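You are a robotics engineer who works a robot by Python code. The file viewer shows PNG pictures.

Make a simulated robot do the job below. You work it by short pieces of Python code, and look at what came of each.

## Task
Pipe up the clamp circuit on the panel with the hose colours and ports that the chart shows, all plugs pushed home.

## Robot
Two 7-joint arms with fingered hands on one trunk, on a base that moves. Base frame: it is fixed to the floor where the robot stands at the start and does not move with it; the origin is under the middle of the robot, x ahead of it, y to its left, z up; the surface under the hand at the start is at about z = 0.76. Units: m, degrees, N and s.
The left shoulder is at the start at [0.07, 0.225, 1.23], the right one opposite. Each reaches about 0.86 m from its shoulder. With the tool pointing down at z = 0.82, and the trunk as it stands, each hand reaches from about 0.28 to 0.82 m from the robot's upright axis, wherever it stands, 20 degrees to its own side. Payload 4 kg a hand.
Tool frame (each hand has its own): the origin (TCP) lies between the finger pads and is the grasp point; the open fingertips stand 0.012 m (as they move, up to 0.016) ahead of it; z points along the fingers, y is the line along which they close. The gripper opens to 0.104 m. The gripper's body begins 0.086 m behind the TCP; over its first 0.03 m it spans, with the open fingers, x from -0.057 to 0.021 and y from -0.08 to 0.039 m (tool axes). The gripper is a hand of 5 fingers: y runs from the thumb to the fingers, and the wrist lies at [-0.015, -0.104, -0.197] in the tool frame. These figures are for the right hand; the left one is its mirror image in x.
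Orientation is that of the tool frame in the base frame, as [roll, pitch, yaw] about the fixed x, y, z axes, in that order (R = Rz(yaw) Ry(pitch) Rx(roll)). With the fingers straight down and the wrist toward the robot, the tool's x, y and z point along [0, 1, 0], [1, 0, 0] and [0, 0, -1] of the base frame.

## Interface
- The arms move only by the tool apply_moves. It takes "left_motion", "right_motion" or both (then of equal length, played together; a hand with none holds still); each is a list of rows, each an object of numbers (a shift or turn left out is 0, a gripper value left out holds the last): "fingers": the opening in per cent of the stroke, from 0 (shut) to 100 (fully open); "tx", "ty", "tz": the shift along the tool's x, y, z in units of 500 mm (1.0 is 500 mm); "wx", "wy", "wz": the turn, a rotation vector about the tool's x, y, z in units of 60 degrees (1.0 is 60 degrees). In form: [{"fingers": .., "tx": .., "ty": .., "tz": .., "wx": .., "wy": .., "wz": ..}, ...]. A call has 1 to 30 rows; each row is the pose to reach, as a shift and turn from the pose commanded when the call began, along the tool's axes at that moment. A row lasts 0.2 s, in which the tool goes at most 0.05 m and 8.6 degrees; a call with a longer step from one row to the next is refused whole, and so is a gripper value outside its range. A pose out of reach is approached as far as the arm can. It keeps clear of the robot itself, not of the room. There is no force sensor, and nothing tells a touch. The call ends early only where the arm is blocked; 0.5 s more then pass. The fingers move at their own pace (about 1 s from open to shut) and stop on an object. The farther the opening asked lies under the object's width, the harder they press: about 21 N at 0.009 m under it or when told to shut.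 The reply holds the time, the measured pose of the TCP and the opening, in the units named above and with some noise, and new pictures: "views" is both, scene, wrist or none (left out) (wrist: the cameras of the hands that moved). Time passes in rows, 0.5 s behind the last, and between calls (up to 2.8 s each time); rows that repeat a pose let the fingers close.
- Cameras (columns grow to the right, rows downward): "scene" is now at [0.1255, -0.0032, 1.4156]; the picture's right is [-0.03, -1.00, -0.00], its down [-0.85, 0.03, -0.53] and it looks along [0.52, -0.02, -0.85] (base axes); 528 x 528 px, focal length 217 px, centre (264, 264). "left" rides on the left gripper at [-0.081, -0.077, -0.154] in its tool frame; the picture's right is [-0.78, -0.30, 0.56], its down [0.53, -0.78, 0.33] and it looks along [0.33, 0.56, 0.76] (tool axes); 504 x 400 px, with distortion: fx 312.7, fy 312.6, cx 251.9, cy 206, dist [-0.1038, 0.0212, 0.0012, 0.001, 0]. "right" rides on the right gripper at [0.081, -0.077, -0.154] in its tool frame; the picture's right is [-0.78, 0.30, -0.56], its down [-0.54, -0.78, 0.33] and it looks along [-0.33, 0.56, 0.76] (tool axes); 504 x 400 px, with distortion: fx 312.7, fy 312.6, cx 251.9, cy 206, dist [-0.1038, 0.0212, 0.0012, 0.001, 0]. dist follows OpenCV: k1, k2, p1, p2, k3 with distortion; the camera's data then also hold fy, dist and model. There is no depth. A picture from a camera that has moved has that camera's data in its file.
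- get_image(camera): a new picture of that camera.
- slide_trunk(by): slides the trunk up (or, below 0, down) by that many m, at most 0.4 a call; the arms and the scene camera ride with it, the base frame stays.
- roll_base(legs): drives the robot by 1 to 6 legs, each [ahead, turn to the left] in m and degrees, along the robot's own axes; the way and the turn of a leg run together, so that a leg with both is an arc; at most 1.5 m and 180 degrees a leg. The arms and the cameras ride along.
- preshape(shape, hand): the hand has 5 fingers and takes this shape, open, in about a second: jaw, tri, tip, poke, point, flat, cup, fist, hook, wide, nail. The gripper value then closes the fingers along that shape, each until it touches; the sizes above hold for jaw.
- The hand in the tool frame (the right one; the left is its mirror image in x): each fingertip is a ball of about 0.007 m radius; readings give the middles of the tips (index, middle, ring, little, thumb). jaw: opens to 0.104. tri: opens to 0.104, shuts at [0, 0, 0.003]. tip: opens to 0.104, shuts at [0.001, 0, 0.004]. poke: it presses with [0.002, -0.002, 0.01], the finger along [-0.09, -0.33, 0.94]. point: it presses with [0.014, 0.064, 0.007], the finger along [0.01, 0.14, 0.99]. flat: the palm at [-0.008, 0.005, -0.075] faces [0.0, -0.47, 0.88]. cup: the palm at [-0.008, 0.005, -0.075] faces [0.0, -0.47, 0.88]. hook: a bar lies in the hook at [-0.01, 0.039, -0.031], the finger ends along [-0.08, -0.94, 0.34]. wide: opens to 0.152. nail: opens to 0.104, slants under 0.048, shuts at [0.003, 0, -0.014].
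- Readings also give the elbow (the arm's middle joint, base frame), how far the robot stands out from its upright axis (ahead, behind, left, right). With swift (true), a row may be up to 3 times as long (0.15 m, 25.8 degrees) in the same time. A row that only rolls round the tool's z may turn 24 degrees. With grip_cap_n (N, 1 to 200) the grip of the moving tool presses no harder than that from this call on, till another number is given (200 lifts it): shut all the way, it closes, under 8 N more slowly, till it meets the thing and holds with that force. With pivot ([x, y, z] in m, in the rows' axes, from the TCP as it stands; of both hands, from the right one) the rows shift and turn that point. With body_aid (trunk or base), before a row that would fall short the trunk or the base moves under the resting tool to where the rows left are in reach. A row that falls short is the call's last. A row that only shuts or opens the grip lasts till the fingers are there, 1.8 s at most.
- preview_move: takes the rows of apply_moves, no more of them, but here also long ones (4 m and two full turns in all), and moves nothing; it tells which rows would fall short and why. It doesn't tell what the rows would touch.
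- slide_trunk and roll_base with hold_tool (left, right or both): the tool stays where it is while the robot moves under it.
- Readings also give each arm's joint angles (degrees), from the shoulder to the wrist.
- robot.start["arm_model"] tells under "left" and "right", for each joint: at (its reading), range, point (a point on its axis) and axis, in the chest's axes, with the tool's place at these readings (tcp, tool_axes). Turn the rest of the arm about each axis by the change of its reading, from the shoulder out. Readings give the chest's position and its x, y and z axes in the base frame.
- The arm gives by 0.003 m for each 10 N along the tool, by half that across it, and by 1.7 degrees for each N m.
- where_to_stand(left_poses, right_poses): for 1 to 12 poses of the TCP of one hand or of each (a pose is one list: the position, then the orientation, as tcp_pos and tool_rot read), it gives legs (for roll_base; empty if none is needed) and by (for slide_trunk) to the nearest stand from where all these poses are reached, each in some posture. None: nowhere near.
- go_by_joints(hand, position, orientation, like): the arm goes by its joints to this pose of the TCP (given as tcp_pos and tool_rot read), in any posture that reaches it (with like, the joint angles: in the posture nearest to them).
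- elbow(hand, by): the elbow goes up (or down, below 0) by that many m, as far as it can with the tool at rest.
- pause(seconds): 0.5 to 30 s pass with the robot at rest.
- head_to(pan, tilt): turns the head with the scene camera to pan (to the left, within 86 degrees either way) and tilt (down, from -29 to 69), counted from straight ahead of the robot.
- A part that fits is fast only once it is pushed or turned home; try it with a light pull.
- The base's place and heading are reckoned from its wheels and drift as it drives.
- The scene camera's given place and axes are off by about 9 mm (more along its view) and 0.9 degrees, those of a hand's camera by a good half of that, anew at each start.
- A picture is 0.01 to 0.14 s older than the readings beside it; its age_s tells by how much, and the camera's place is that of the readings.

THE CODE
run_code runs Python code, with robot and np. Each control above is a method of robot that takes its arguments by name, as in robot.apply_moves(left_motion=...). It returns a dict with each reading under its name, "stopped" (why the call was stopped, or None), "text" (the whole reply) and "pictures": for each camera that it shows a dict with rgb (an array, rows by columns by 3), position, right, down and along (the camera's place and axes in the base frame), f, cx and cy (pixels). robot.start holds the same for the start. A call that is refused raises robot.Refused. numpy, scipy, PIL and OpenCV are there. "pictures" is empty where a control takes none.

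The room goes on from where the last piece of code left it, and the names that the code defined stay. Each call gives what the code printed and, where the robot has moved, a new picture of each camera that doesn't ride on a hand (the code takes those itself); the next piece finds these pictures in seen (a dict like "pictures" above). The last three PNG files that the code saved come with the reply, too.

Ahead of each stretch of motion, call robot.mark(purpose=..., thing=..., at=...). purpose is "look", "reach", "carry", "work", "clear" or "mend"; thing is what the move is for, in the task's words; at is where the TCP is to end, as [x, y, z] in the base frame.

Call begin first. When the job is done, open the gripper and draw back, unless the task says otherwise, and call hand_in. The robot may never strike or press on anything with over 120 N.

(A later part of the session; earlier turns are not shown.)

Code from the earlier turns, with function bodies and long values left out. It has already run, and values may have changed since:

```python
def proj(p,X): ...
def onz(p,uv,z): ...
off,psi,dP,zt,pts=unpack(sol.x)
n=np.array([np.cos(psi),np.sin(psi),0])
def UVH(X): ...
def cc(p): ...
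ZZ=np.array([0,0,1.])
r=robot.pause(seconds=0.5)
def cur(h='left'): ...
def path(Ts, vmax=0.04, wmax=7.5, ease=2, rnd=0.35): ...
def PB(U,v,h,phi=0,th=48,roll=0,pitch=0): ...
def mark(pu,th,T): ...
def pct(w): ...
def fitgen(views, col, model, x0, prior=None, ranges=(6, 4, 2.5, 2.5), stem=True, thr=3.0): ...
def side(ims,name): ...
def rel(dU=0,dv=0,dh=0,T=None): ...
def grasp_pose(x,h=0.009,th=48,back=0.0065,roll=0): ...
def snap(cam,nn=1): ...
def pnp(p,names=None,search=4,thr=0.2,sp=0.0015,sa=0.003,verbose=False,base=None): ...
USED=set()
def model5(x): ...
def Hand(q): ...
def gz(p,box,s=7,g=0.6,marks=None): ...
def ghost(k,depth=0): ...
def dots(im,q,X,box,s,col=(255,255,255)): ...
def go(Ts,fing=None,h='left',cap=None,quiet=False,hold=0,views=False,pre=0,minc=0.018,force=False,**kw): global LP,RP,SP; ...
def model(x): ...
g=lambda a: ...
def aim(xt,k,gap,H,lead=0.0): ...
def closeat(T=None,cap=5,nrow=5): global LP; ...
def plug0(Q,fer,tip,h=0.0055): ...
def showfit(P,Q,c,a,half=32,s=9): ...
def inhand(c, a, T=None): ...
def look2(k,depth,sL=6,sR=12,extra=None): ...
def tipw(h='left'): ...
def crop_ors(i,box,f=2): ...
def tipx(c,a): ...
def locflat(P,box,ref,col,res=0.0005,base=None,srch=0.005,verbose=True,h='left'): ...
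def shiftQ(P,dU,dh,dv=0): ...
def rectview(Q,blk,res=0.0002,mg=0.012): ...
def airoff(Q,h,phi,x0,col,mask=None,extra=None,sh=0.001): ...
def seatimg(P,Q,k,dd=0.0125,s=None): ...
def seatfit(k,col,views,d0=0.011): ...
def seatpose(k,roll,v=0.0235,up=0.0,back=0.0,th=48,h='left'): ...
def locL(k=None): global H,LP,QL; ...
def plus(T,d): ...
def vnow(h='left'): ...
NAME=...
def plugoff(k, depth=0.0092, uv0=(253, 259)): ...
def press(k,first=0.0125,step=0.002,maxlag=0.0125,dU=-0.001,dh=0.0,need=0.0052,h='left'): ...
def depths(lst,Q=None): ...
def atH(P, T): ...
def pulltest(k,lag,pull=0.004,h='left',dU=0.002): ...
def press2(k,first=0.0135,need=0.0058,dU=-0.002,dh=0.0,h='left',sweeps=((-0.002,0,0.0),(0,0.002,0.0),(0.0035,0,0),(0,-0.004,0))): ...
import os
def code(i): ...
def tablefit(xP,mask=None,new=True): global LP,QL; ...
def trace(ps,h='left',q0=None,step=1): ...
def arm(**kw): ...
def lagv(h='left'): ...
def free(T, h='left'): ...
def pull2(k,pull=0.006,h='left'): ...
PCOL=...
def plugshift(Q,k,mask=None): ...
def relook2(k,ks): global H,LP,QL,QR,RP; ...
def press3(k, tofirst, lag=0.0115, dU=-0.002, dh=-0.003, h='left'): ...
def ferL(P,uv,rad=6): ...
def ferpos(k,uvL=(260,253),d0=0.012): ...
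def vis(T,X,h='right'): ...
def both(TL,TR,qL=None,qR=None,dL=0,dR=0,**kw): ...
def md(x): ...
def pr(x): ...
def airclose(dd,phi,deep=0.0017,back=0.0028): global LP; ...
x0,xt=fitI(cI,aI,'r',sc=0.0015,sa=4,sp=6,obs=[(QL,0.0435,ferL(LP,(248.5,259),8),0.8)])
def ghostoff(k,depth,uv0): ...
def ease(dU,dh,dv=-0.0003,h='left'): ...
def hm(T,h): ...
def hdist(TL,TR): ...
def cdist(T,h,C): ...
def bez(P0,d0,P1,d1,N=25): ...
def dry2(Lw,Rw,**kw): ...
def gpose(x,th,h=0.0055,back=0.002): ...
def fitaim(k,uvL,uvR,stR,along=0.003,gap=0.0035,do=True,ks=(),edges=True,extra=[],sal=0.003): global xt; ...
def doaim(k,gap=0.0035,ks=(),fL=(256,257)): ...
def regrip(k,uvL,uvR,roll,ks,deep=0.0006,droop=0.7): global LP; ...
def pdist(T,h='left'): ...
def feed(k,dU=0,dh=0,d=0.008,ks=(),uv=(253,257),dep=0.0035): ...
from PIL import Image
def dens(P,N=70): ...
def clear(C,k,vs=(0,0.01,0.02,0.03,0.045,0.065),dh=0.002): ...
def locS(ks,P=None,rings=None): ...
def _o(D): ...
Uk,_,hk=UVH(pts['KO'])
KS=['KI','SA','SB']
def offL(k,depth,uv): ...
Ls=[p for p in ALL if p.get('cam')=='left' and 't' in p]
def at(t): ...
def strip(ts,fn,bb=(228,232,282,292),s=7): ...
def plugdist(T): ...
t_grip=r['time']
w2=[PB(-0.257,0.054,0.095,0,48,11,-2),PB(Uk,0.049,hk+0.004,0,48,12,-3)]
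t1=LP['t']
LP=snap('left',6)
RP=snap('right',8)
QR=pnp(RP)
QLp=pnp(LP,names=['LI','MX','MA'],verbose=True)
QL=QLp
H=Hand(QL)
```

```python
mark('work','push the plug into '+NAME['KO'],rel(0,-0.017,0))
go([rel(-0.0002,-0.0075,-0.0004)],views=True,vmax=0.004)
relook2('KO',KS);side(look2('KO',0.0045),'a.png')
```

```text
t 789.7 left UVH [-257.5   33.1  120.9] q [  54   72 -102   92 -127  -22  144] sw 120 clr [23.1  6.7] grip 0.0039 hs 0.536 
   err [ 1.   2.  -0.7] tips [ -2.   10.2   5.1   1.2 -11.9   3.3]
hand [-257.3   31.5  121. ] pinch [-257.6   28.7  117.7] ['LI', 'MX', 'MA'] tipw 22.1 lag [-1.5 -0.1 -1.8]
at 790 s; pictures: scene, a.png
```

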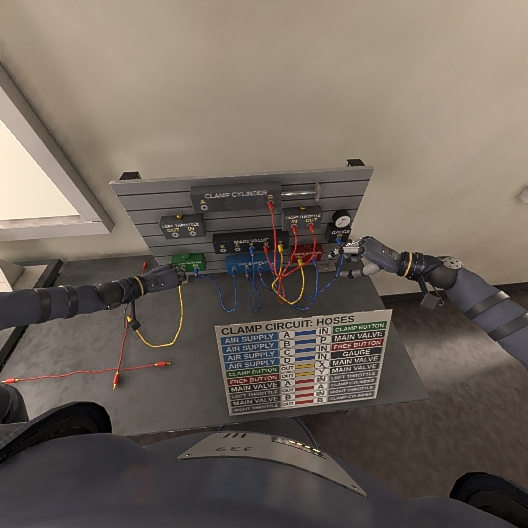

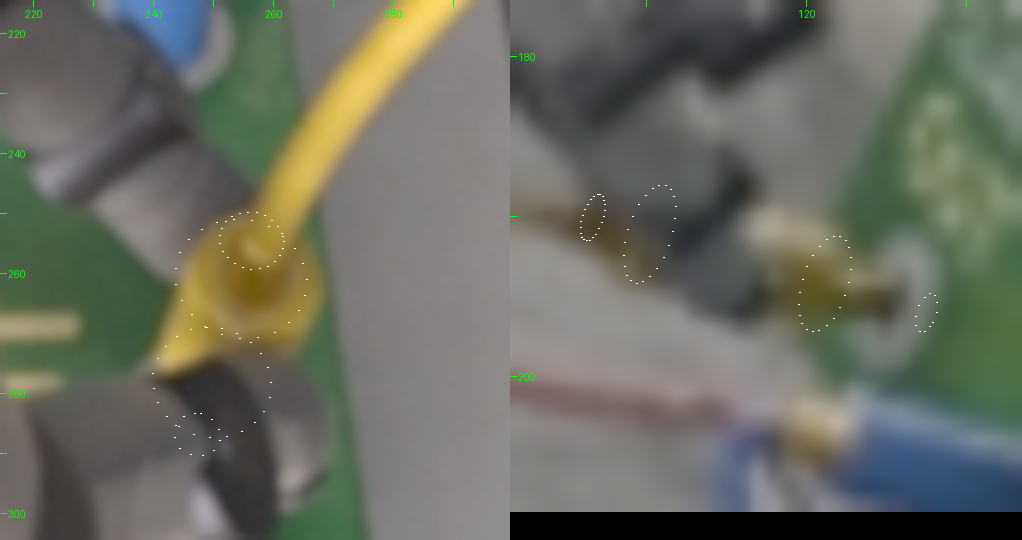

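```python
press3('KO',0.0056,lag=0.0115,dU=-0.003,dh=-0.0003)
relook2('KO',KS);print(pdist(cur()));side(look2('KO',0.0128),'a.png')
```

```text
adv 13.5 lag [-3.3 -5.7 -3.6] at [-258.7   19.6  122.4] tips [ -0.9  10.2   5.1  -0.1 -11.6   3.4]
hand [-258.1   19.2  122.1] pinch [-258.2   16.4  118.8] ['MX', 'MA'] tipw 21.8 lag [-3.3 -5.7 -3.6]
('K', 10)
at 791 s; pictures: scene, a.png
```

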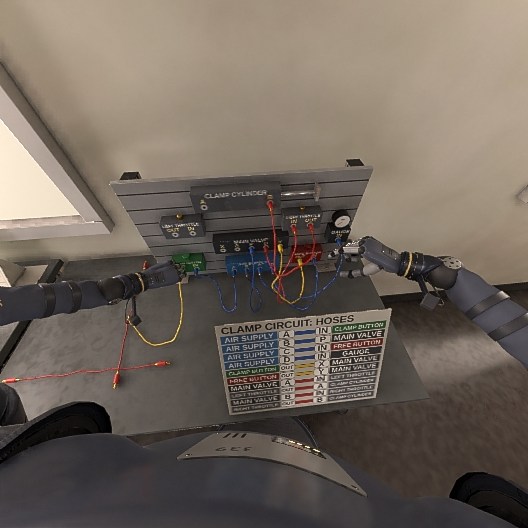

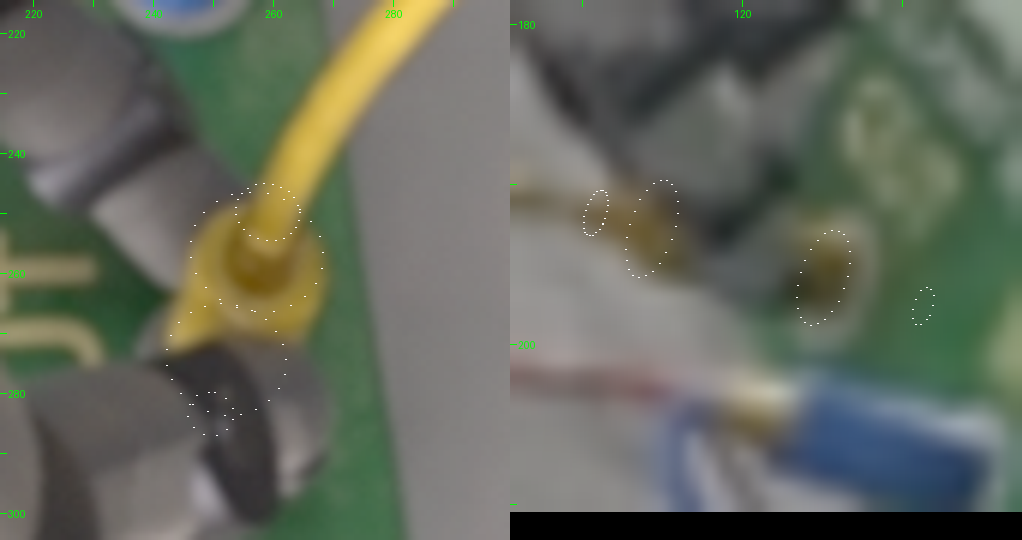

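```python
pull2('KO',0.007);relook2('KO',KS);side(look2('KO',0.0128),'a.png')
SP=snap('scene',8);QS=cc(SP)
side([gz(SP,(105,285,195,360),s=10),gz(RP,(0,150,75,225),s=10)],'b.png');os.remove('t.png')
gz(SP,(170,255,270,330),s=10).save('c.png');os.remove('t.png')
```

```text
came back 4.1 lag [-1.7  2.9 -5.2] tips [-3.1  6.2  4.   3.  -4.   1.6]
hand [-257.1   23.   127.6] pinch [-255.6   20.9  125.9] ['LI', 'MX', 'MA'] tipw 10.2 lag [-1.7  2.9 -5.2]
at 793 s; pictures: scene, a.png, b.png, c.png
```

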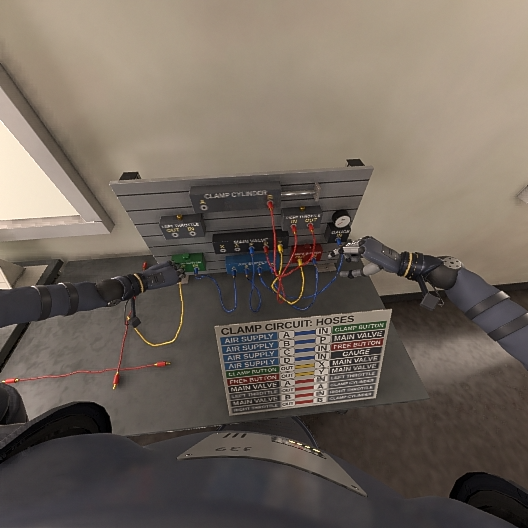

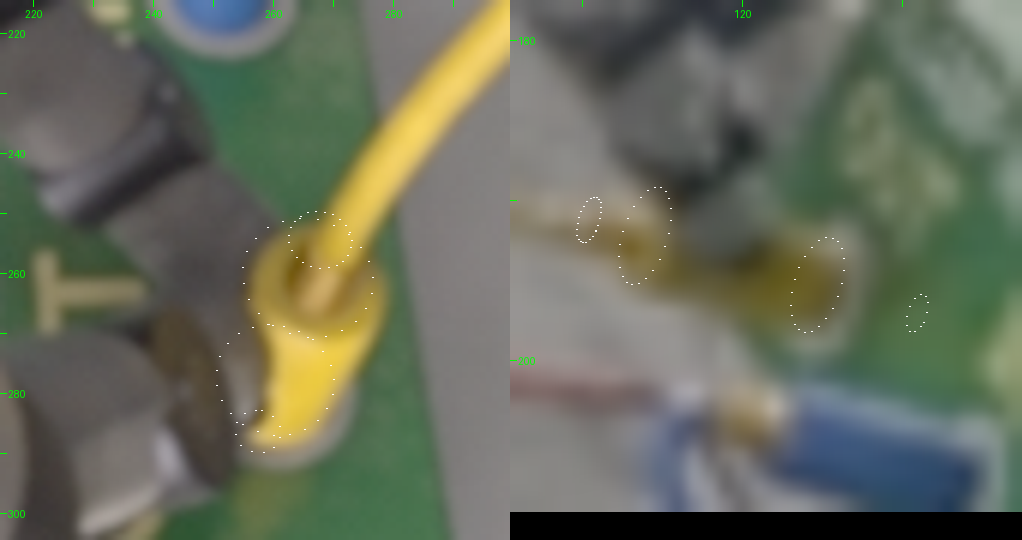

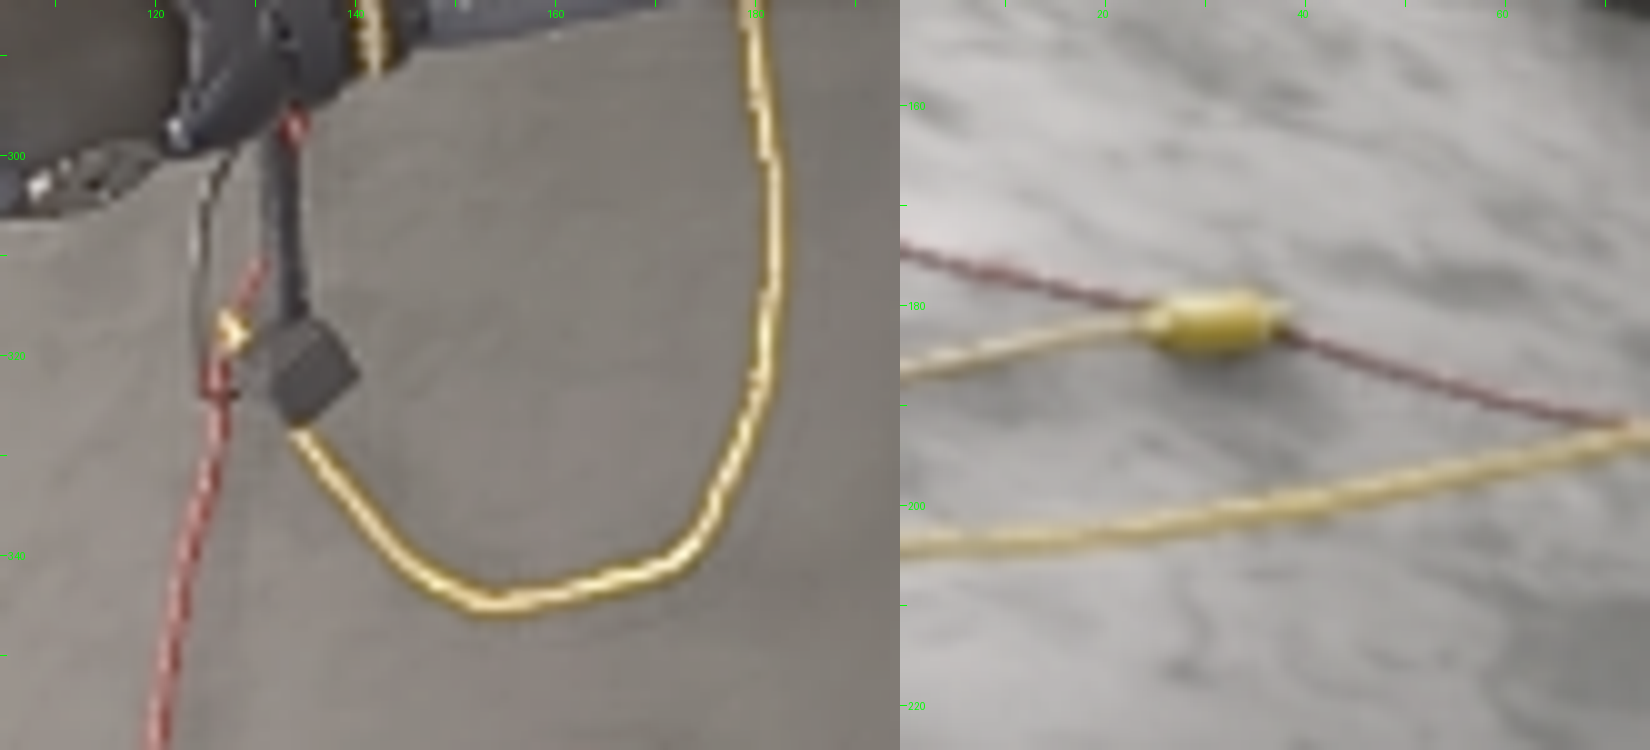

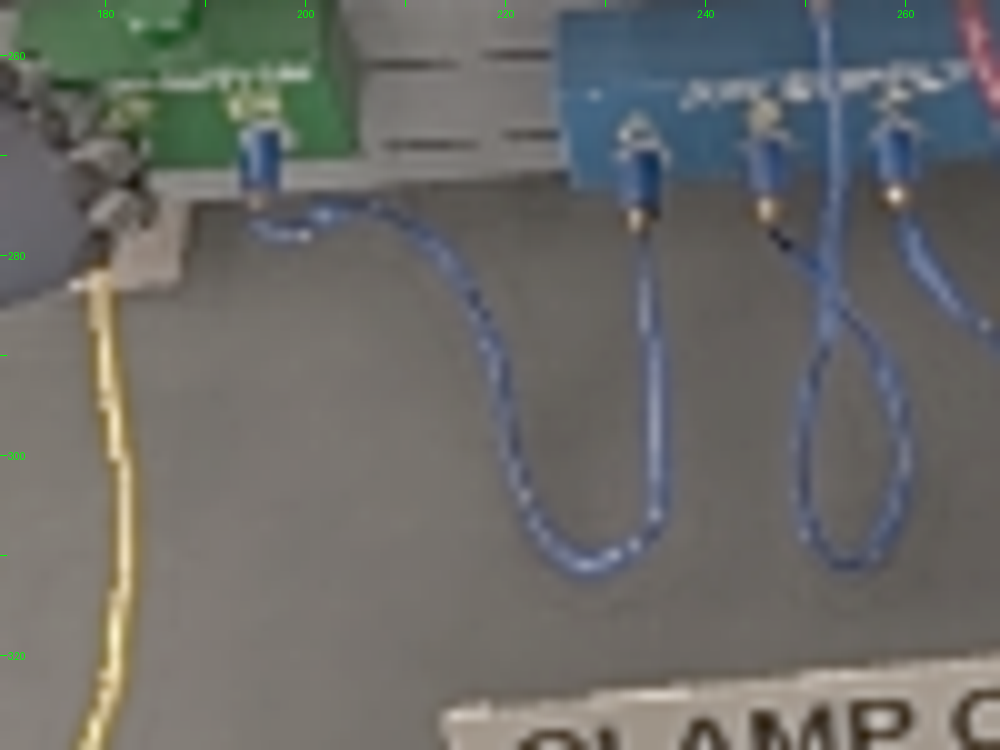

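```python
USED.add('KO');PCOL['KO']='y'
xr,L_=plug0(QR,(25,182),(39.3,179.8));print(xr,L_,UVH(onz(QS,(127.3,316.5),zt+0.0064)),UVH(onz(QS,(134.3,327.5),zt+0.004)))
print([np.round(UVH(onz(QS,p,zt+0.0025)),3) for p in [(130.5,311),(126,322),(126,328),(124.5,335)]])
xP=xr
Tg=grasp_pose(xP,h=0.0064,back=0.007,roll=2);Th=rel(0,0,0.04,Tg)
way=[rel(-0.004,0.014,0.026),PB(-0.30,0.07,0.15,6,48,9,-1),PB(-0.39,0.13,0.10,24,48,4),Th]
ps=path([cur()]+way+[Tg],vmax=0.035);s=trace(ps);q0=s[-1][0];print([pdist(T) for T in ps])
Uk,_,hk=UVH(pts['MX'])
way2=[rel(0.004,-0.001,0.028,Tg),PB(-0.38,0.135,0.11,24,48,4,6),PB(-0.27,0.10,0.195,10,48,8,6),PB(-0.16,0.062,0.212,2,48,11,0),PB(Uk,0.051,hk+0.004,0,48,12,-2)]
ps=path([Tg]+way2+[PB(Uk,0.016,hk+0.004,0,48,12,-3)],vmax=0.03);s=trace(ps,q0=q0);print([(pdist(T)[1],plugdist(T)) for T in ps])
```

```text
[-0.4594  0.1262 44.2624] 0.04908450137543405 [-0.4702  0.1094  0.0064] [-0.4348  0.1538  0.004 ]
[array([-0.467,  0.086,  0.002]), array([-0.471,  0.129,  0.002]), array([-0.465,  0.152,  0.002]), array([-0.462,  0.177,  0.002])]
0 [-261   30  137] True [  55   74 -102   93 -128  -22  144] [23.   6.7] 119
1 [-273   45  148] True [  54   79 -100   98 -124  -20  141] [22.4  8.3] 119
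2 [-299   68  147] True [  49   83  -97  103 -113  -19  129] [22.4 10.7] 122
3 [-325   87  136] True [ 43  85 -96 105 -98 -22 114] [23.2 12.9] 126
4 [-351  104  121] True [ 40  86 -97 106 -87 -26 104] [24.3 15. ] 132
5 [-378  120  106] True [ 37  87 -99 105 -79 -32  98] [ 25.8 100. ] 137
6 [-405  129   87] True [  35   85 -100  104  -70  -38   93] [ 27.1 100. ] 141
7 [-429  131   67] True [  34   82 -101  101  -62  -42   91] [ 27. 100.] 143
8 [-449  131   40] True [  32   78 -102   96  -57  -46   91] [ 27.1 100. ] 145
9 [-454  131   18] True [  31   75 -102   91  -56  -48   93] [27.3 38.5] 146
10 [-455  131    6] True [  30   73 -102   89  -57  -48   95] [27.5 38.3] 147
[('K', 21), ('K', 36), ('K', 59), ('K', 84), ('K', 110), ('K', 133), ('K', 149), ('K', 158), ('K', 171), ('K', 178), ('K', 179)]
0 [-452  131   16] True [  31   74 -102   91  -56  -48   93] [27.2 38.4] 146
1 [-445  131   35] True [  32   77 -102   95  -57  -47   91] [26.8 38.7] 145
2 [-428  132   59] True [  33   80 -102  100  -61  -47   89] [ 26.4 100. ] 144
3 [-407  133   81] True [  34   83 -102  104  -66  -45   88] [ 26.2 100. ] 143
4 [-387  133  102] True [  35   85 -102  107  -71  -43   88] [ 25.5 100. ] 142
5 [-364  130  122] True [  36   87 -101  110  -74  -40   87] [23.5 18.5] 139
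6 [-342  123  140] True [ 38  88 -99 113 -74 -37  85] [21.6 17.8] 134
7 [-319  115  157] True [ 40  88 -97 115 -74 -33  84] [19.9 16.9] 130
8 [-296  108  175] True [ 42  88 -96 118 -73 -29  82] [18.4 16.1] 125
9 [-271  100  190] True [ 44  88 -94 119 -70 -25  80] [17.1 15.1] 121
10 [-244   91  199] True [ 46  85 -92 119 -64 -21  75] [15.9 13.9] 116
11 [-216   81  203] True [ 49  82 -91 119 -55 -18  68] [15.  12.6] 111
12 [-188   72  207] True [ 53  79 -92 118 -45 -15  60] [14.5 11.3] 107
13 [-160   63  210] True [ 58  75 -95 117 -35 -14  53] [12.5 10.1] 104
14 [-130   57  209] True [ 63  70 -99 115 -28 -15  48] [10.3  9.2] 103
15 [-104   44  206] True [  66   65 -101  112  -23  -16   46] [8.7 7.7] 102
16 [-97  26 206] True [  69   62 -102  108  -21  -13   46] [9.2 5.8] 102
17 [-96  16 206] True [  70   61 -103  106  -20  -12   46] [9.8 4.7] 102
[(177, 213), (170, 206), (158, 195), (152, 179), (147, 165), (136, 151), (122, 138), (108, 123), (98, 113), (91, 101), (84, 91), (76, 85), (69, 85), (59, 91), (49, 102), (35, 76), (17, 63), (7, 61)]
at 793 s; pictures: none, as the robot has not moved
```

```python
xP=np.array([-0.456,0.129,42.]);Tg=grasp_pose(xP,h=0.0064,back=0.007,roll=2);way[-1]=rel(0,0,0.04,Tg)
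mark('clear','let go of the plug in CLAMP BUTTON OUT',way[0])
go([free(way[0]),free(rel(-0.02,0.035,0.034))],fing=pct(0.021),pre=1,views=True,cap=5,vmax=0.025,quiet=True) if False else None
mark('reach','other plug of the yellow hose',Tg)
go([free(T) for T in way],fing=pct(0.021),pre=1,views=True,cap=5,vmax=0.035)
x1,i1=tablefit(xP)
RP=snap('right',8);QR=pnp(RP);depths([('KO','y'),('KI','b')])
side([i1,Image.fromarray(g(LP['rgb'])).resize((756,600))],'a.png')
bb=(85,170,165,270);dots(gz(RP,bb,s=10),QR,np.vstack([ghost(k,0.0128) for k in ('KO','KI')]),bb,10).save('b.png');os.remove('t.png')
```

```text
t 796.4 left UVH [-450.1  132.8   49.1] q [  32   80 -101   98  -57  -45   91] sw 145 clr [ 27.3 100. ] grip 0.0229 hs 0.536 
   err [-0.4  1.4 -2.4] tips [  0.8  17.9   4.    0.1 -19.2   2.9]
fit [-0.455   0.1235 39.599 ] sd [0.0002 0.0002 0.6712] rms 0.32 inhand [  7.5   2.9 -42.1]
KO depth 11.6 +- 0.4 [ 0.  -1.4] rms 0.29
KI depth 11.3 +- 0.5 [-0.3 -5.1] rms 0.34
at 796 s; pictures: scene, a.png, b.png
```

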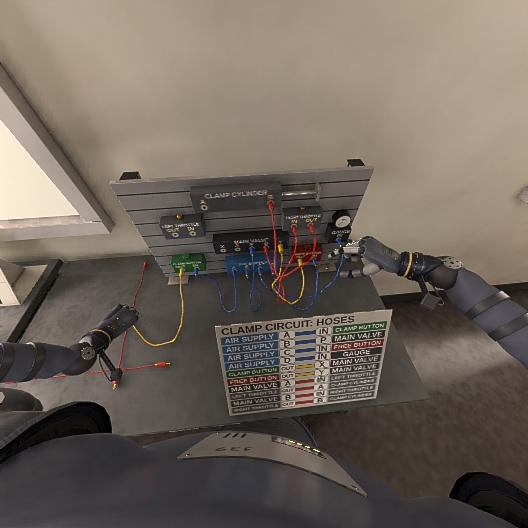

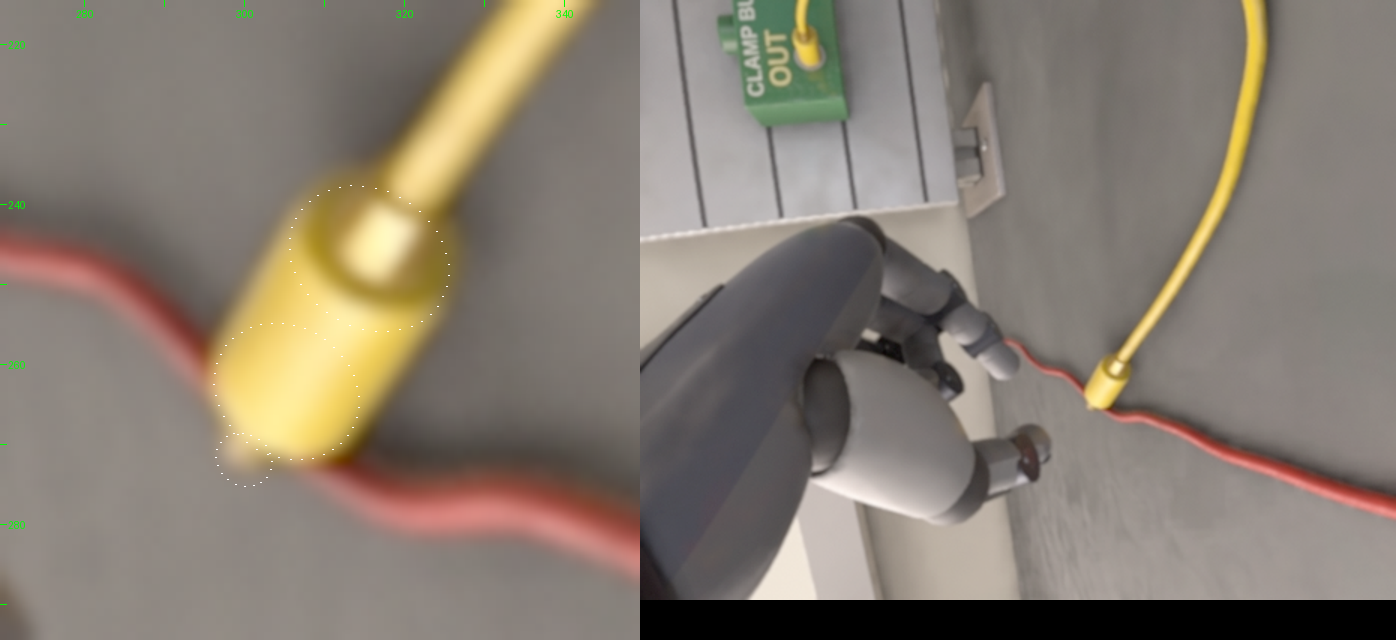

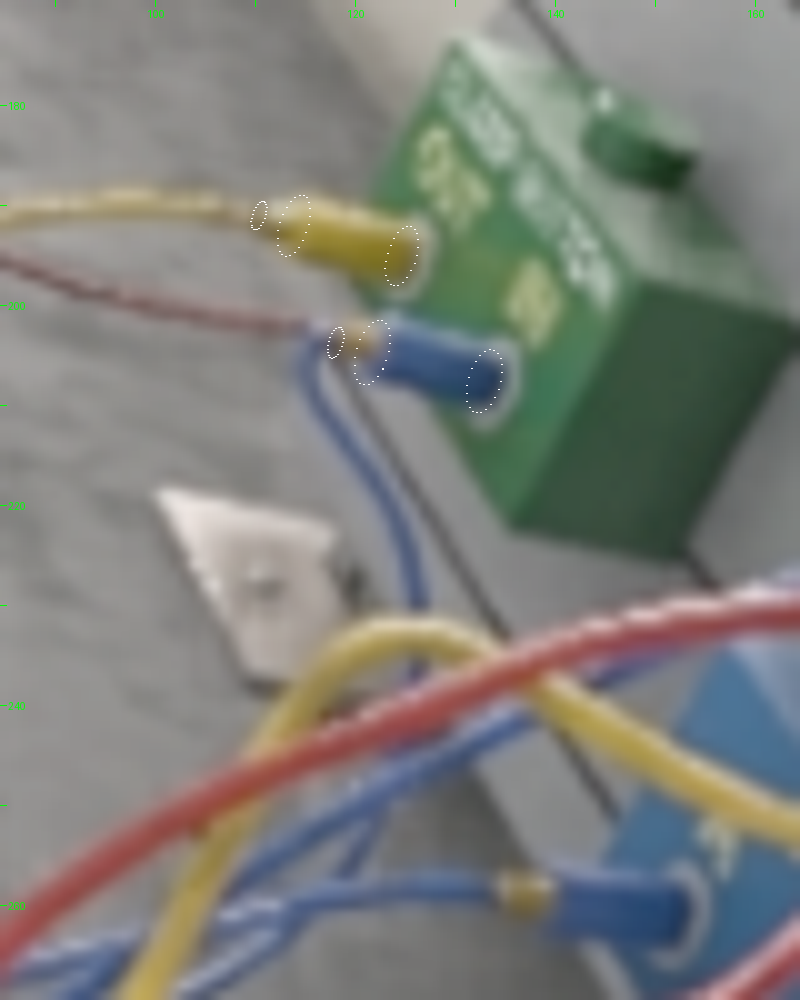

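```python
depths([('KO','y')],locS(['KO']))
c,a,d=model(x1);rt=np.cross(a,ZZ)
for p in [(290,252),(313,275),(320,279),(333,277),(347,282),(367,290),(383,299)]:
    X=onz(QL,p,zt+0.0023)-c;print(p,'along %.1f right %.1f'%(X@a*1000,X@rt*1000))
o=fitgen([(QL,None,None)],'y',model5,np.r_[x1,0.0064,0],stem=False,ranges=(4,3,2.5),prior=lambda x:np.r_[(x[3]-0.0064-0.012*abs(np.radians(x[4])))/0.0004,x[4]/4]);print(o[0],o[1],o[2])
```

```text
cam 1 [0.4 0.2 0.3] [-0.09  0.16  0.04] res 0.1
KO depth 12.9 +- 0.7 [0.2 1.2] rms 0.57
(290, 252) along 38.4 right 21.8
(313, 275) along 13.5 right -8.9
(320, 279) along 5.6 right -15.2
(333, 277) along -12.3 right -21.4
(347, 282) along -25.2 right -29.9
(367, 290) along -40.2 right -40.3
(383, 299) along -49.3 right -48.2
[-0.4533  0.1278 40.0732  0.0067  0.7743] [0.0004 0.0009 0.8652 0.0003 0.9367] 0.2486977691471514
at 796 s; pictures: none, as the robot has not moved
```

```python
x1=np.array([-0.4539,0.1262,40.]);c,a,d=model(x1);rt=np.cross(a,ZZ)
Tg=grasp_pose(x1,h=0.0066,back=0.0072,roll=2);To=plus(Tg,rt*0.0015)
go([free(plus(To,-a*0.02+ZZ*0.016)),free(plus(To,-a*0.02+ZZ*0.0012)),free(To)],fing=pct(0.02),views=True,vmax=0.013,minc=0.012,rnd=0.3)
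LP=snap('left',3);QL=cc(LP);print(inhand(c,a),np.round(lagv()*1000,1))
showfit(LP,QL,c,a,half=55,s=7).save('a.png')
```

```text
t 798.2 left UVH [-447.8  128.5    8.6] q [  33   74 -105   89  -61  -46   96] sw 148 clr [28.1 38.2] grip 0.0228 hs 0.535 
   err [-0.7  0.1 -0. ] tips [  0.2  17.4   4.5   1.1 -18.4   3.1]
[ 2.4 -2.7 -1.6] [-0.3  2.4 -2.1]
at 798 s; pictures: scene, a.png
```

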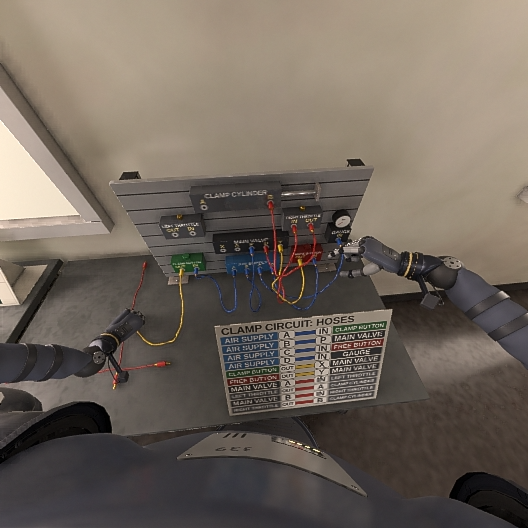

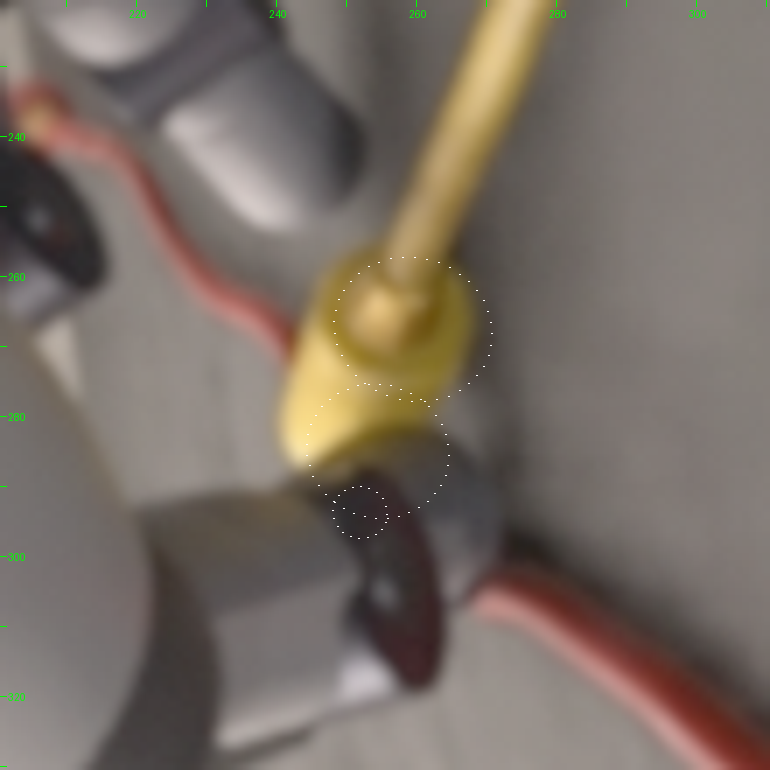

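```python
closeat(plus(rel(0,0,0.0),-rt*0.002-a*0.0018),cap=10,nrow=5);t_grip=r['time'];print(tipw(),np.round(lagv()*1000,1))
gz(LP,(215,225,300,320),s=7).save('a.png');os.remove('t.png')
```

```text
t 799.7 left UVH [-447.6  132.1    8.3] q [  32   74 -105   89  -61  -46   96] sw 149 clr [28.1 38.3] grip 0.0081 hs 0.535 
tips [ -1.5  11.9   4.6   1.2 -10.2   3.2]
22.1 [-0.9  1.5 -1.8]
at 800 s; pictures: scene, a.png
```

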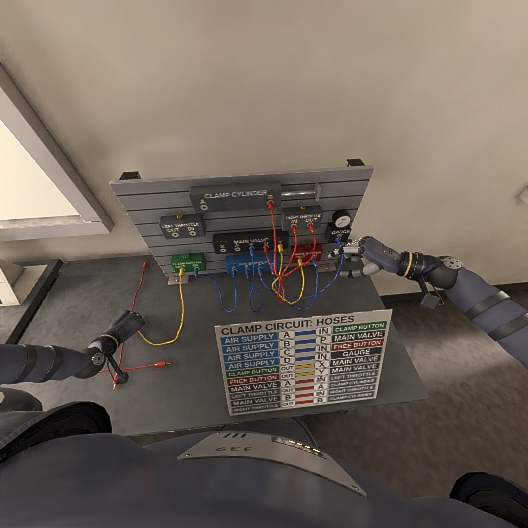

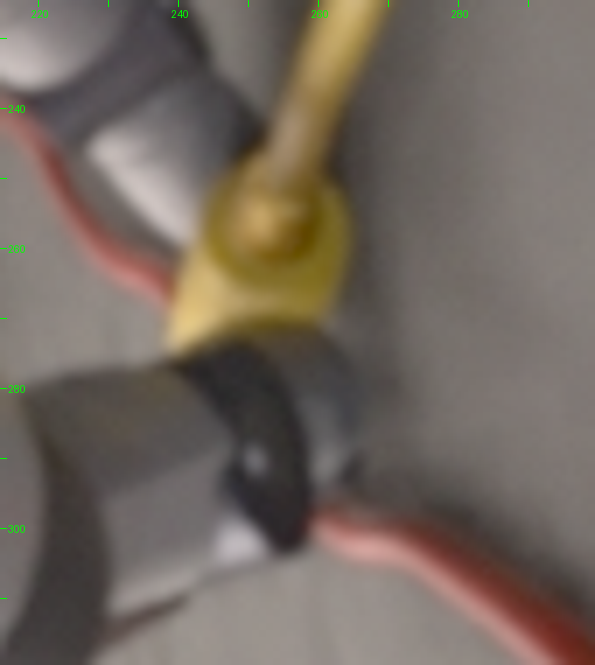

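```python
way2=[rel(0.004,0.001,0.028),PB(-0.38,0.135,0.11,24,48,4,8),PB(-0.27,0.10,0.195,10,48,8,8),PB(-0.16,0.064,0.212,2,48,11,1),PB(Uk,0.052,hk+0.004,0,48,12,-2)]
mark('carry','yellow hose plug to MAIN VALVE X',way2[-1])
go([free(T) for T in way2],views=True,vmax=0.033,wmax=6,minc=0.012);print(tipw(),r['time']-t_grip)
KS=['MP','MB','SA']
relook2('MX',KS)
side(look2('MX',-0.015),'a.png')
side([Image.fromarray(g(LP['rgb'])).resize((756,600)),Image.fromarray(g(RP['rgb'])).resize((756,600))],'b.png')
```

```text
t 803.4 left UVH [-94.8  48.7 207.6] q [  68   64 -103  113  -23  -18   46] sw 102 clr [7.8 8.2] grip 0.0093 hs 0.535 
   err [ 0.5 -1.8  0.2] tips [ -1.5  11.9   4.6   1.3 -11.2   3.2]
23.1 3.699999999999932
cam 3 [-0.  -0.1  0.1] [ 0.07 -0.01  0.04] res 0.1
hand [-94.   48.7 207.4] pinch [-93.1  45.9 204.7] [] tipw 23.1 lag [-2.1  1.  -1.6]
at 803 s; pictures: scene, a.png, b.png
```

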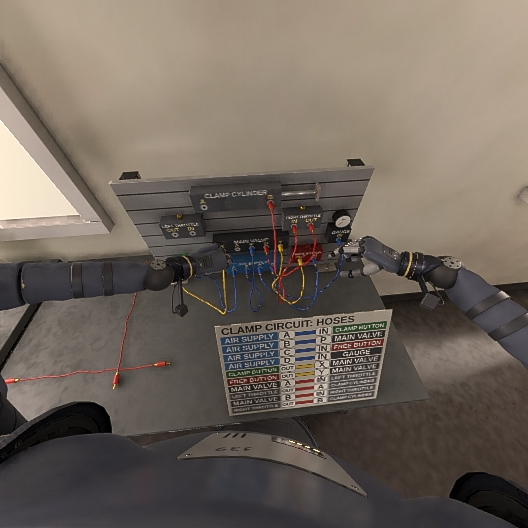

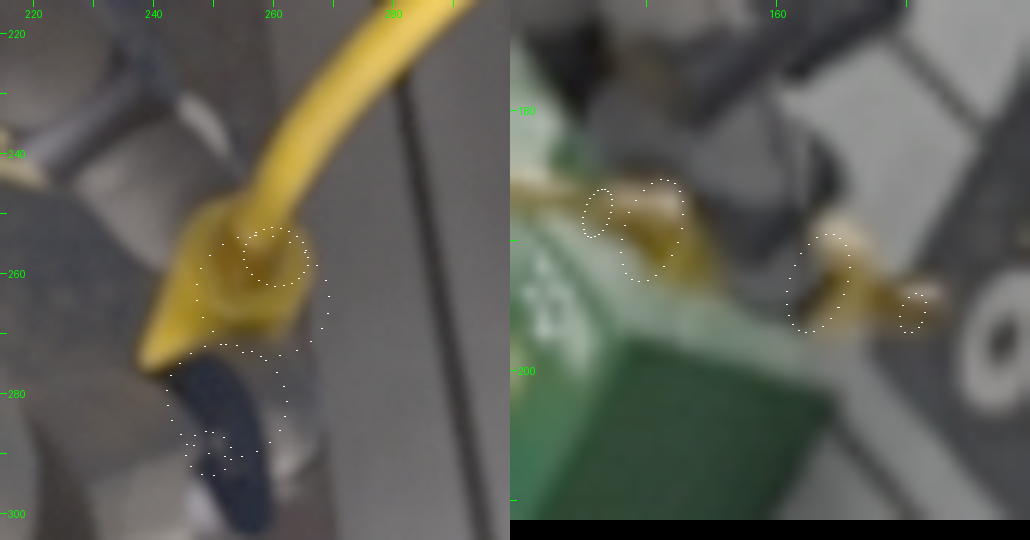

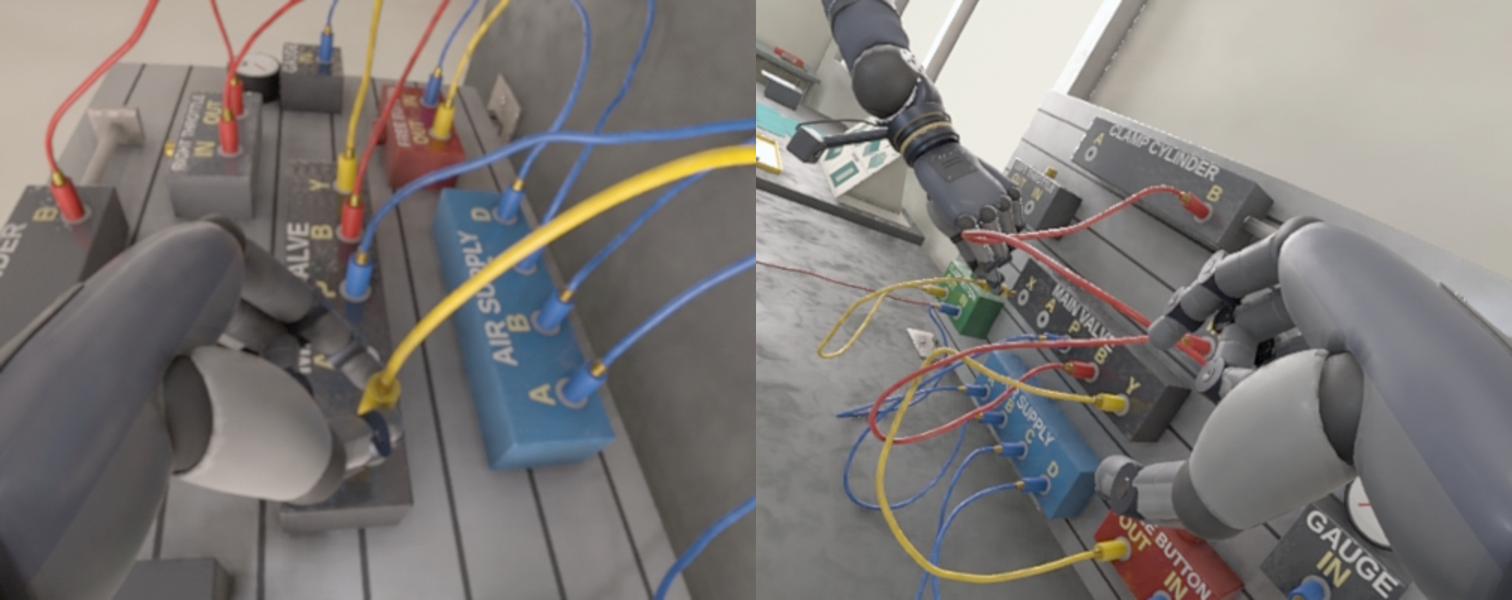

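```python
LP=snap('left',6);RP=snap('right',8);QR=pnp(RP);QL=locS(['MP','MB','SA','SB']);H=Hand(QL)
fitaim('MX',(255.6,255.5),(149.3,187.7),(169.8,194.7),along=0.005,do=False,ks=KS)
bb=(138,175,182,205);gz(RP,bb,s=22,g=0.6).save('a.png');os.remove('t.png')
```

```text
cam 4 [-0.  -0.1  0.3] [ 0.07 -0.02  0.03] res 0.2
points [-91.4  14.6 204.6] [-2.1  1.2] [-0.5  0.3  0.6  1.2 -0.9 -0.4  0.4 -0.4 -0.3  1.1  0.2]
edges  [-91.9  14.3 204.4] [-0.9  2. ] [ 1.1 -0.4  0.7  2.3 -1.  -0.1  0.5 -0.8 -0.2  0.7  0.3]
inhand [ 4.4  0.6 -1. ] port [-96.2   0.  201.7]
at 803 s; pictures: b.png, a.png
```

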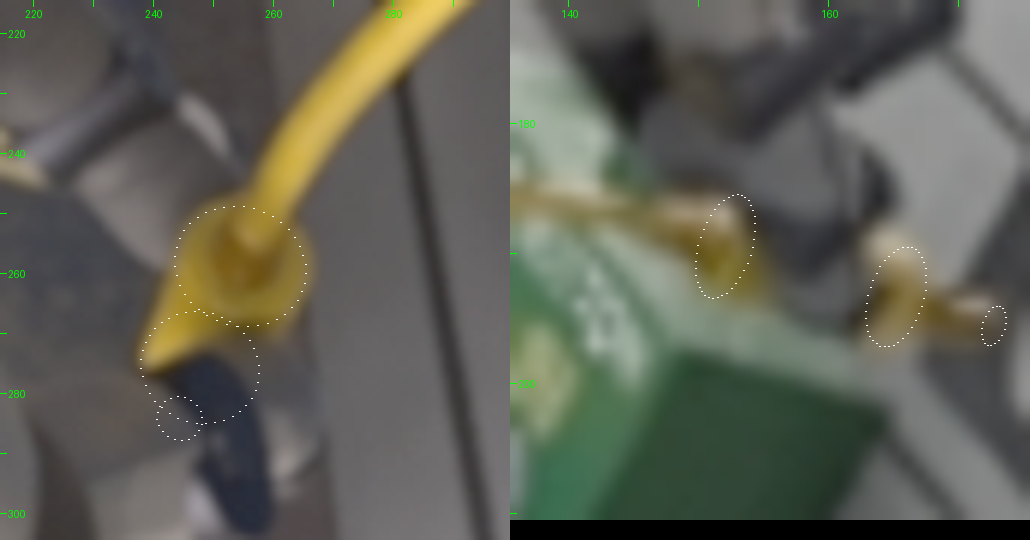

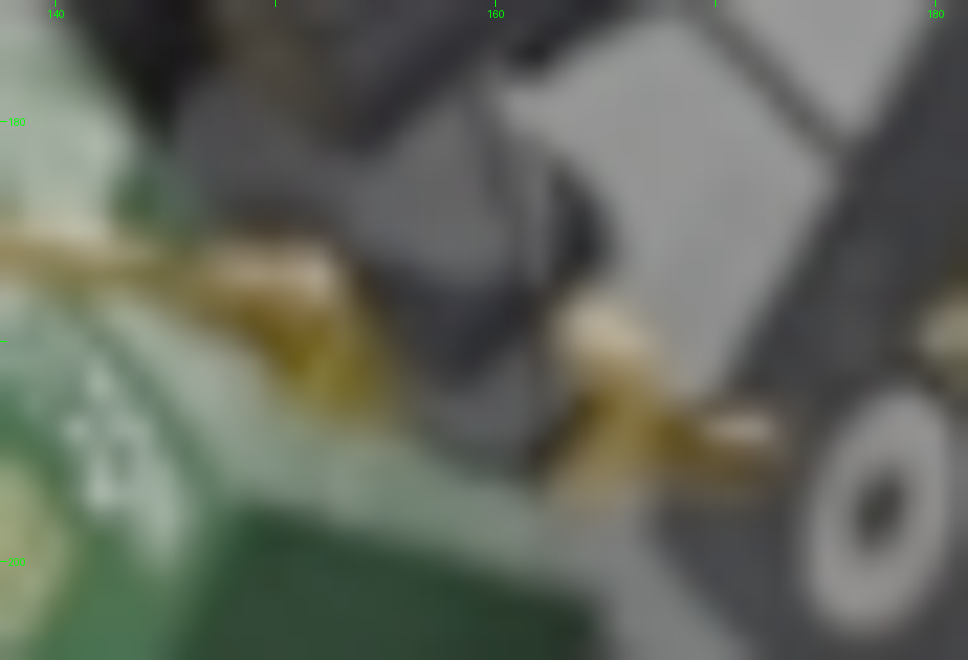

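```python
print(tipw(), np.round(xt,4))
xt[2]-=0.0003;xt[3]=-0.8;xt[4]=1.2
go([aim(xt,'MX',0.003,H)],views=True,vmax=0.008,wmax=4,minc=0.012)
relook2('MX',KS);side(look2('MX',-0.003),'a.png');print(r['time']-t_grip)
print(offL('MX',-0.003,(255.6,255.5)),proj(QR,pts['MX']-n*0.0465),proj(QR,pts['MX']-n*0.0095))
```

```text
23.1 [-0.0916  0.0144  0.2045 -1.5421  1.6158]
t 804.4 left UVH [-99.3  37.8 204.6] q [  70   63 -104  111  -20  -16   46] sw 103 clr [8.5 6.9] grip 0.0093 hs 0.535 
   err [-0.4  0.6 -1.2] tips [ -1.5  11.9   4.6   1.3 -11.2   3.2]
cam 3 [ 0.4 -0.4  0.3] [0.18 0.09 0.11] res 0.2
hand [-97.7  37.4 205.2] pinch [-96.9  34.7 202.5] [] tipw 23.1 lag [-1.7  0.4 -0.5]
4.699999999999932
[-0.2 -0.3] [154.6255 190.645 ] [173.1977 196.5231]
at 804 s; pictures: scene, a.png
```

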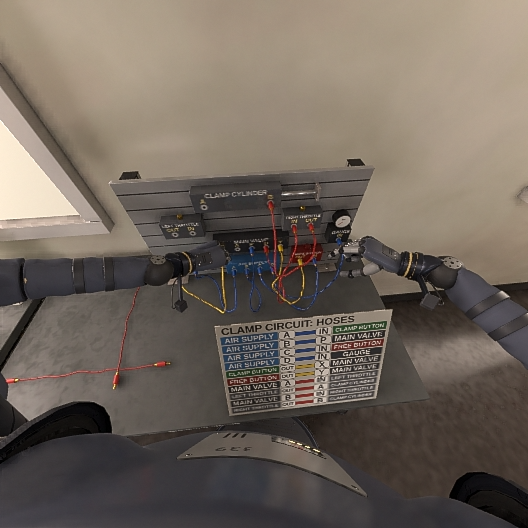

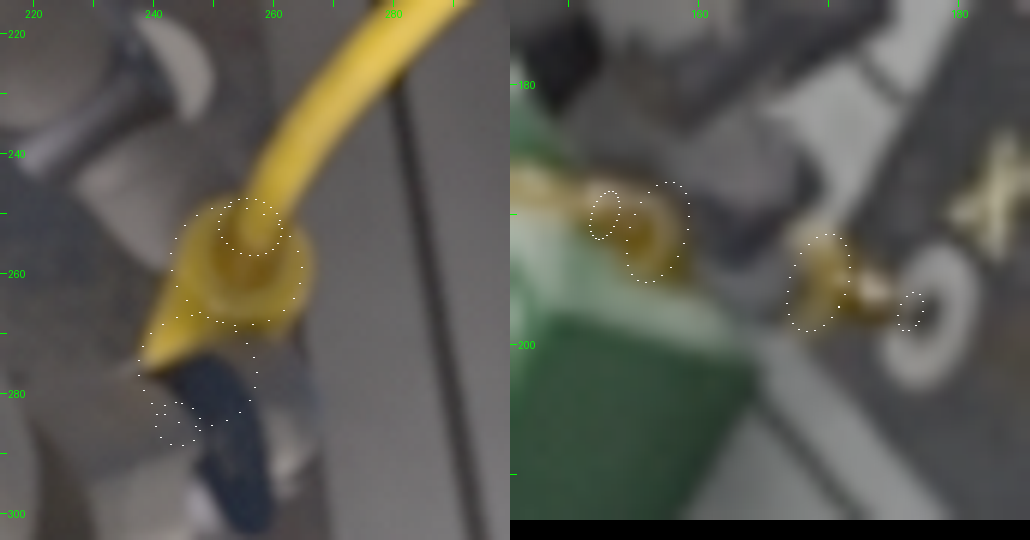

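```python
mark('work','push the plug into '+NAME['MX'],rel(0,-0.017,0))
go([rel(-0.0004,-0.0075,0.0002)],views=True,vmax=0.004,minc=0.012)
relook2('MX',KS);side(look2('MX',0.004),'a.png')
```

```text
t 805.8 left UVH [-100.3   30.6  205.5] q [  70   63 -104  110  -19  -15   46] sw 103 clr [8.9 6.2] grip 0.0094 hs 0.535 
   err [-0.6  0.3  0.7] tips [ -1.5  11.9   4.6   1.3 -11.2   3.2]
cam 3 [ 0.4 -0.9  0.6] [0.22 0.07 0.01] res 0.2
hand [-98.5  30.4 206. ] pinch [-97.6  27.8 203.3] [] tipw 23.1 lag [-1.2  0.1 -1.2]
at 806 s; pictures: scene, a.png
```

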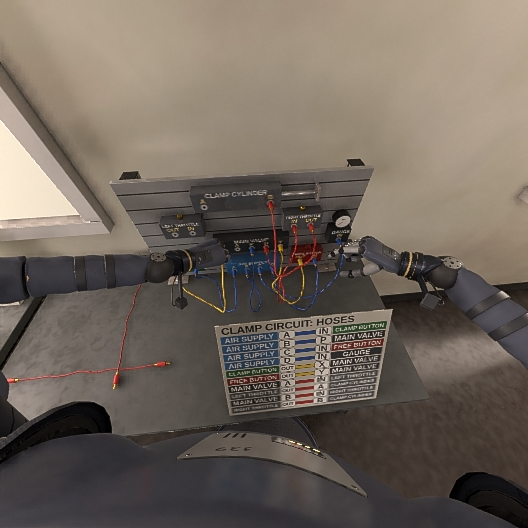

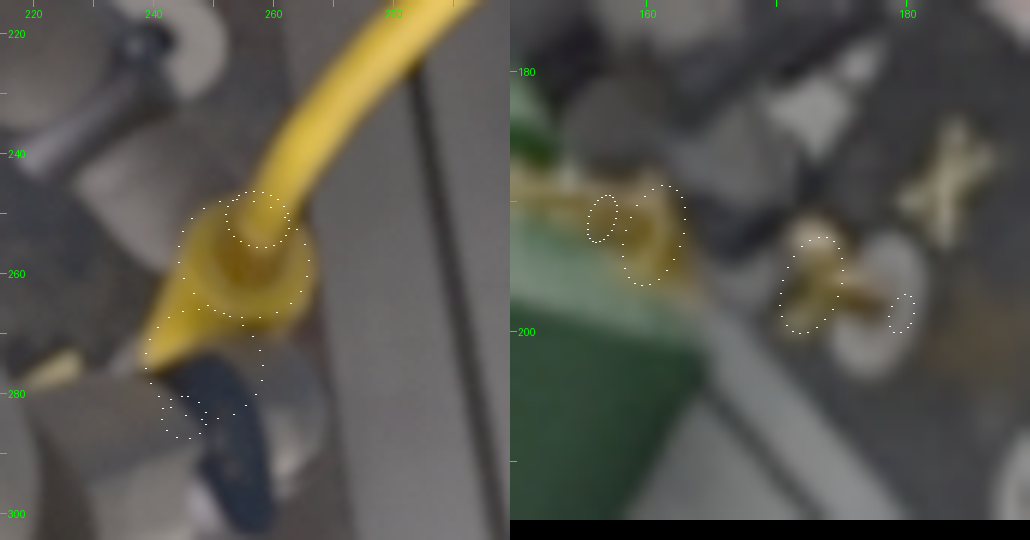

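```python
press3('MX',0.0054,lag=0.0115,dU=-0.0032,dh=-0.001)
relook2('MX',KS);print(pdist(cur()));side(look2('MX',0.0128),'a.png')
```

```text
adv 13.0 lag [-5.  -5.7 -2.5] at [-99.7  17.6 205.7] tips [-1.5 11.9  4.6  0.9 -9.6  1.8]
hand [-99.6  18.1 206.1] pinch [-97.9  16.  203.9] ['MA'] tipw 21.5 lag [-5.  -5.7 -2.5]
('M', 9)
at 807 s; pictures: scene, a.png
```

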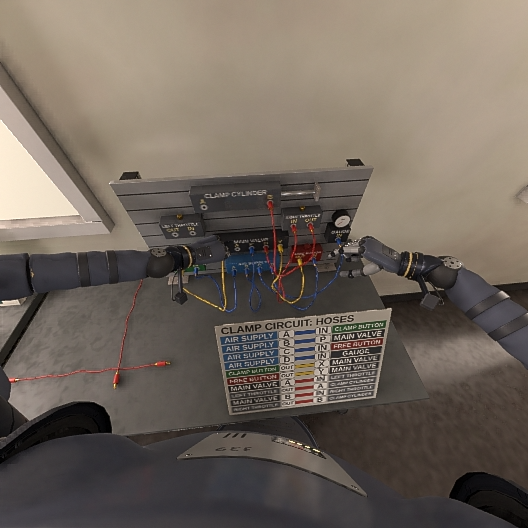

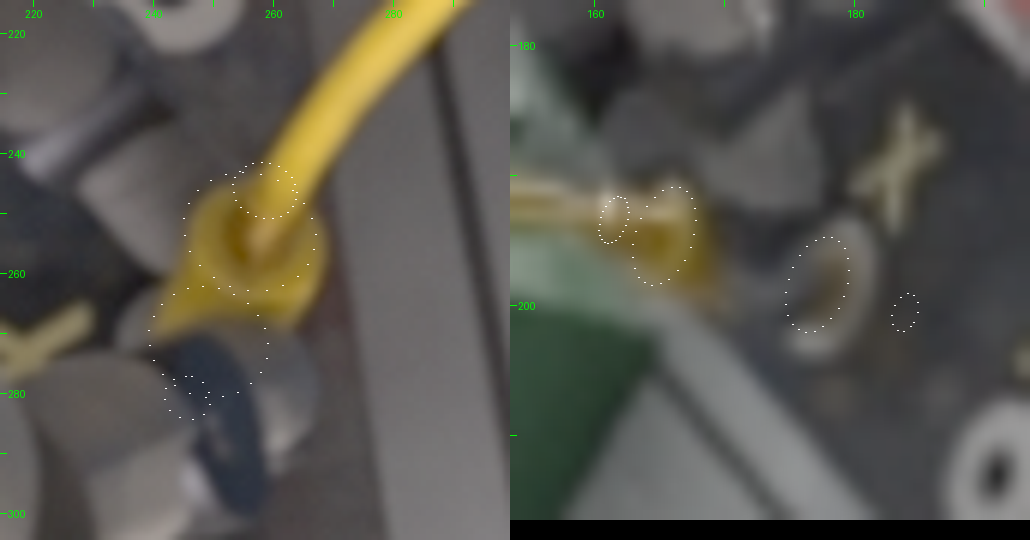

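```python
pull2('MX',0.006);relook2('MX',KS);side(look2('MX',0.0128),'a.png')
SP=snap('scene',8);QS=cc(SP)
gz(SP,(90,250,260,400),s=7).save('b.png');os.remove('t.png')
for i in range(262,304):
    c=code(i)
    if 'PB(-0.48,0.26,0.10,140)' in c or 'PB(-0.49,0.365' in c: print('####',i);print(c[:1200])
```

```text
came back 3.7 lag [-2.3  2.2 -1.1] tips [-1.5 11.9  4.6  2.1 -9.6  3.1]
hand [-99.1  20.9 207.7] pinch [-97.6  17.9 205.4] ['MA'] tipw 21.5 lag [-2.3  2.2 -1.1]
at 809 s; pictures: scene, a.png, b.png
```

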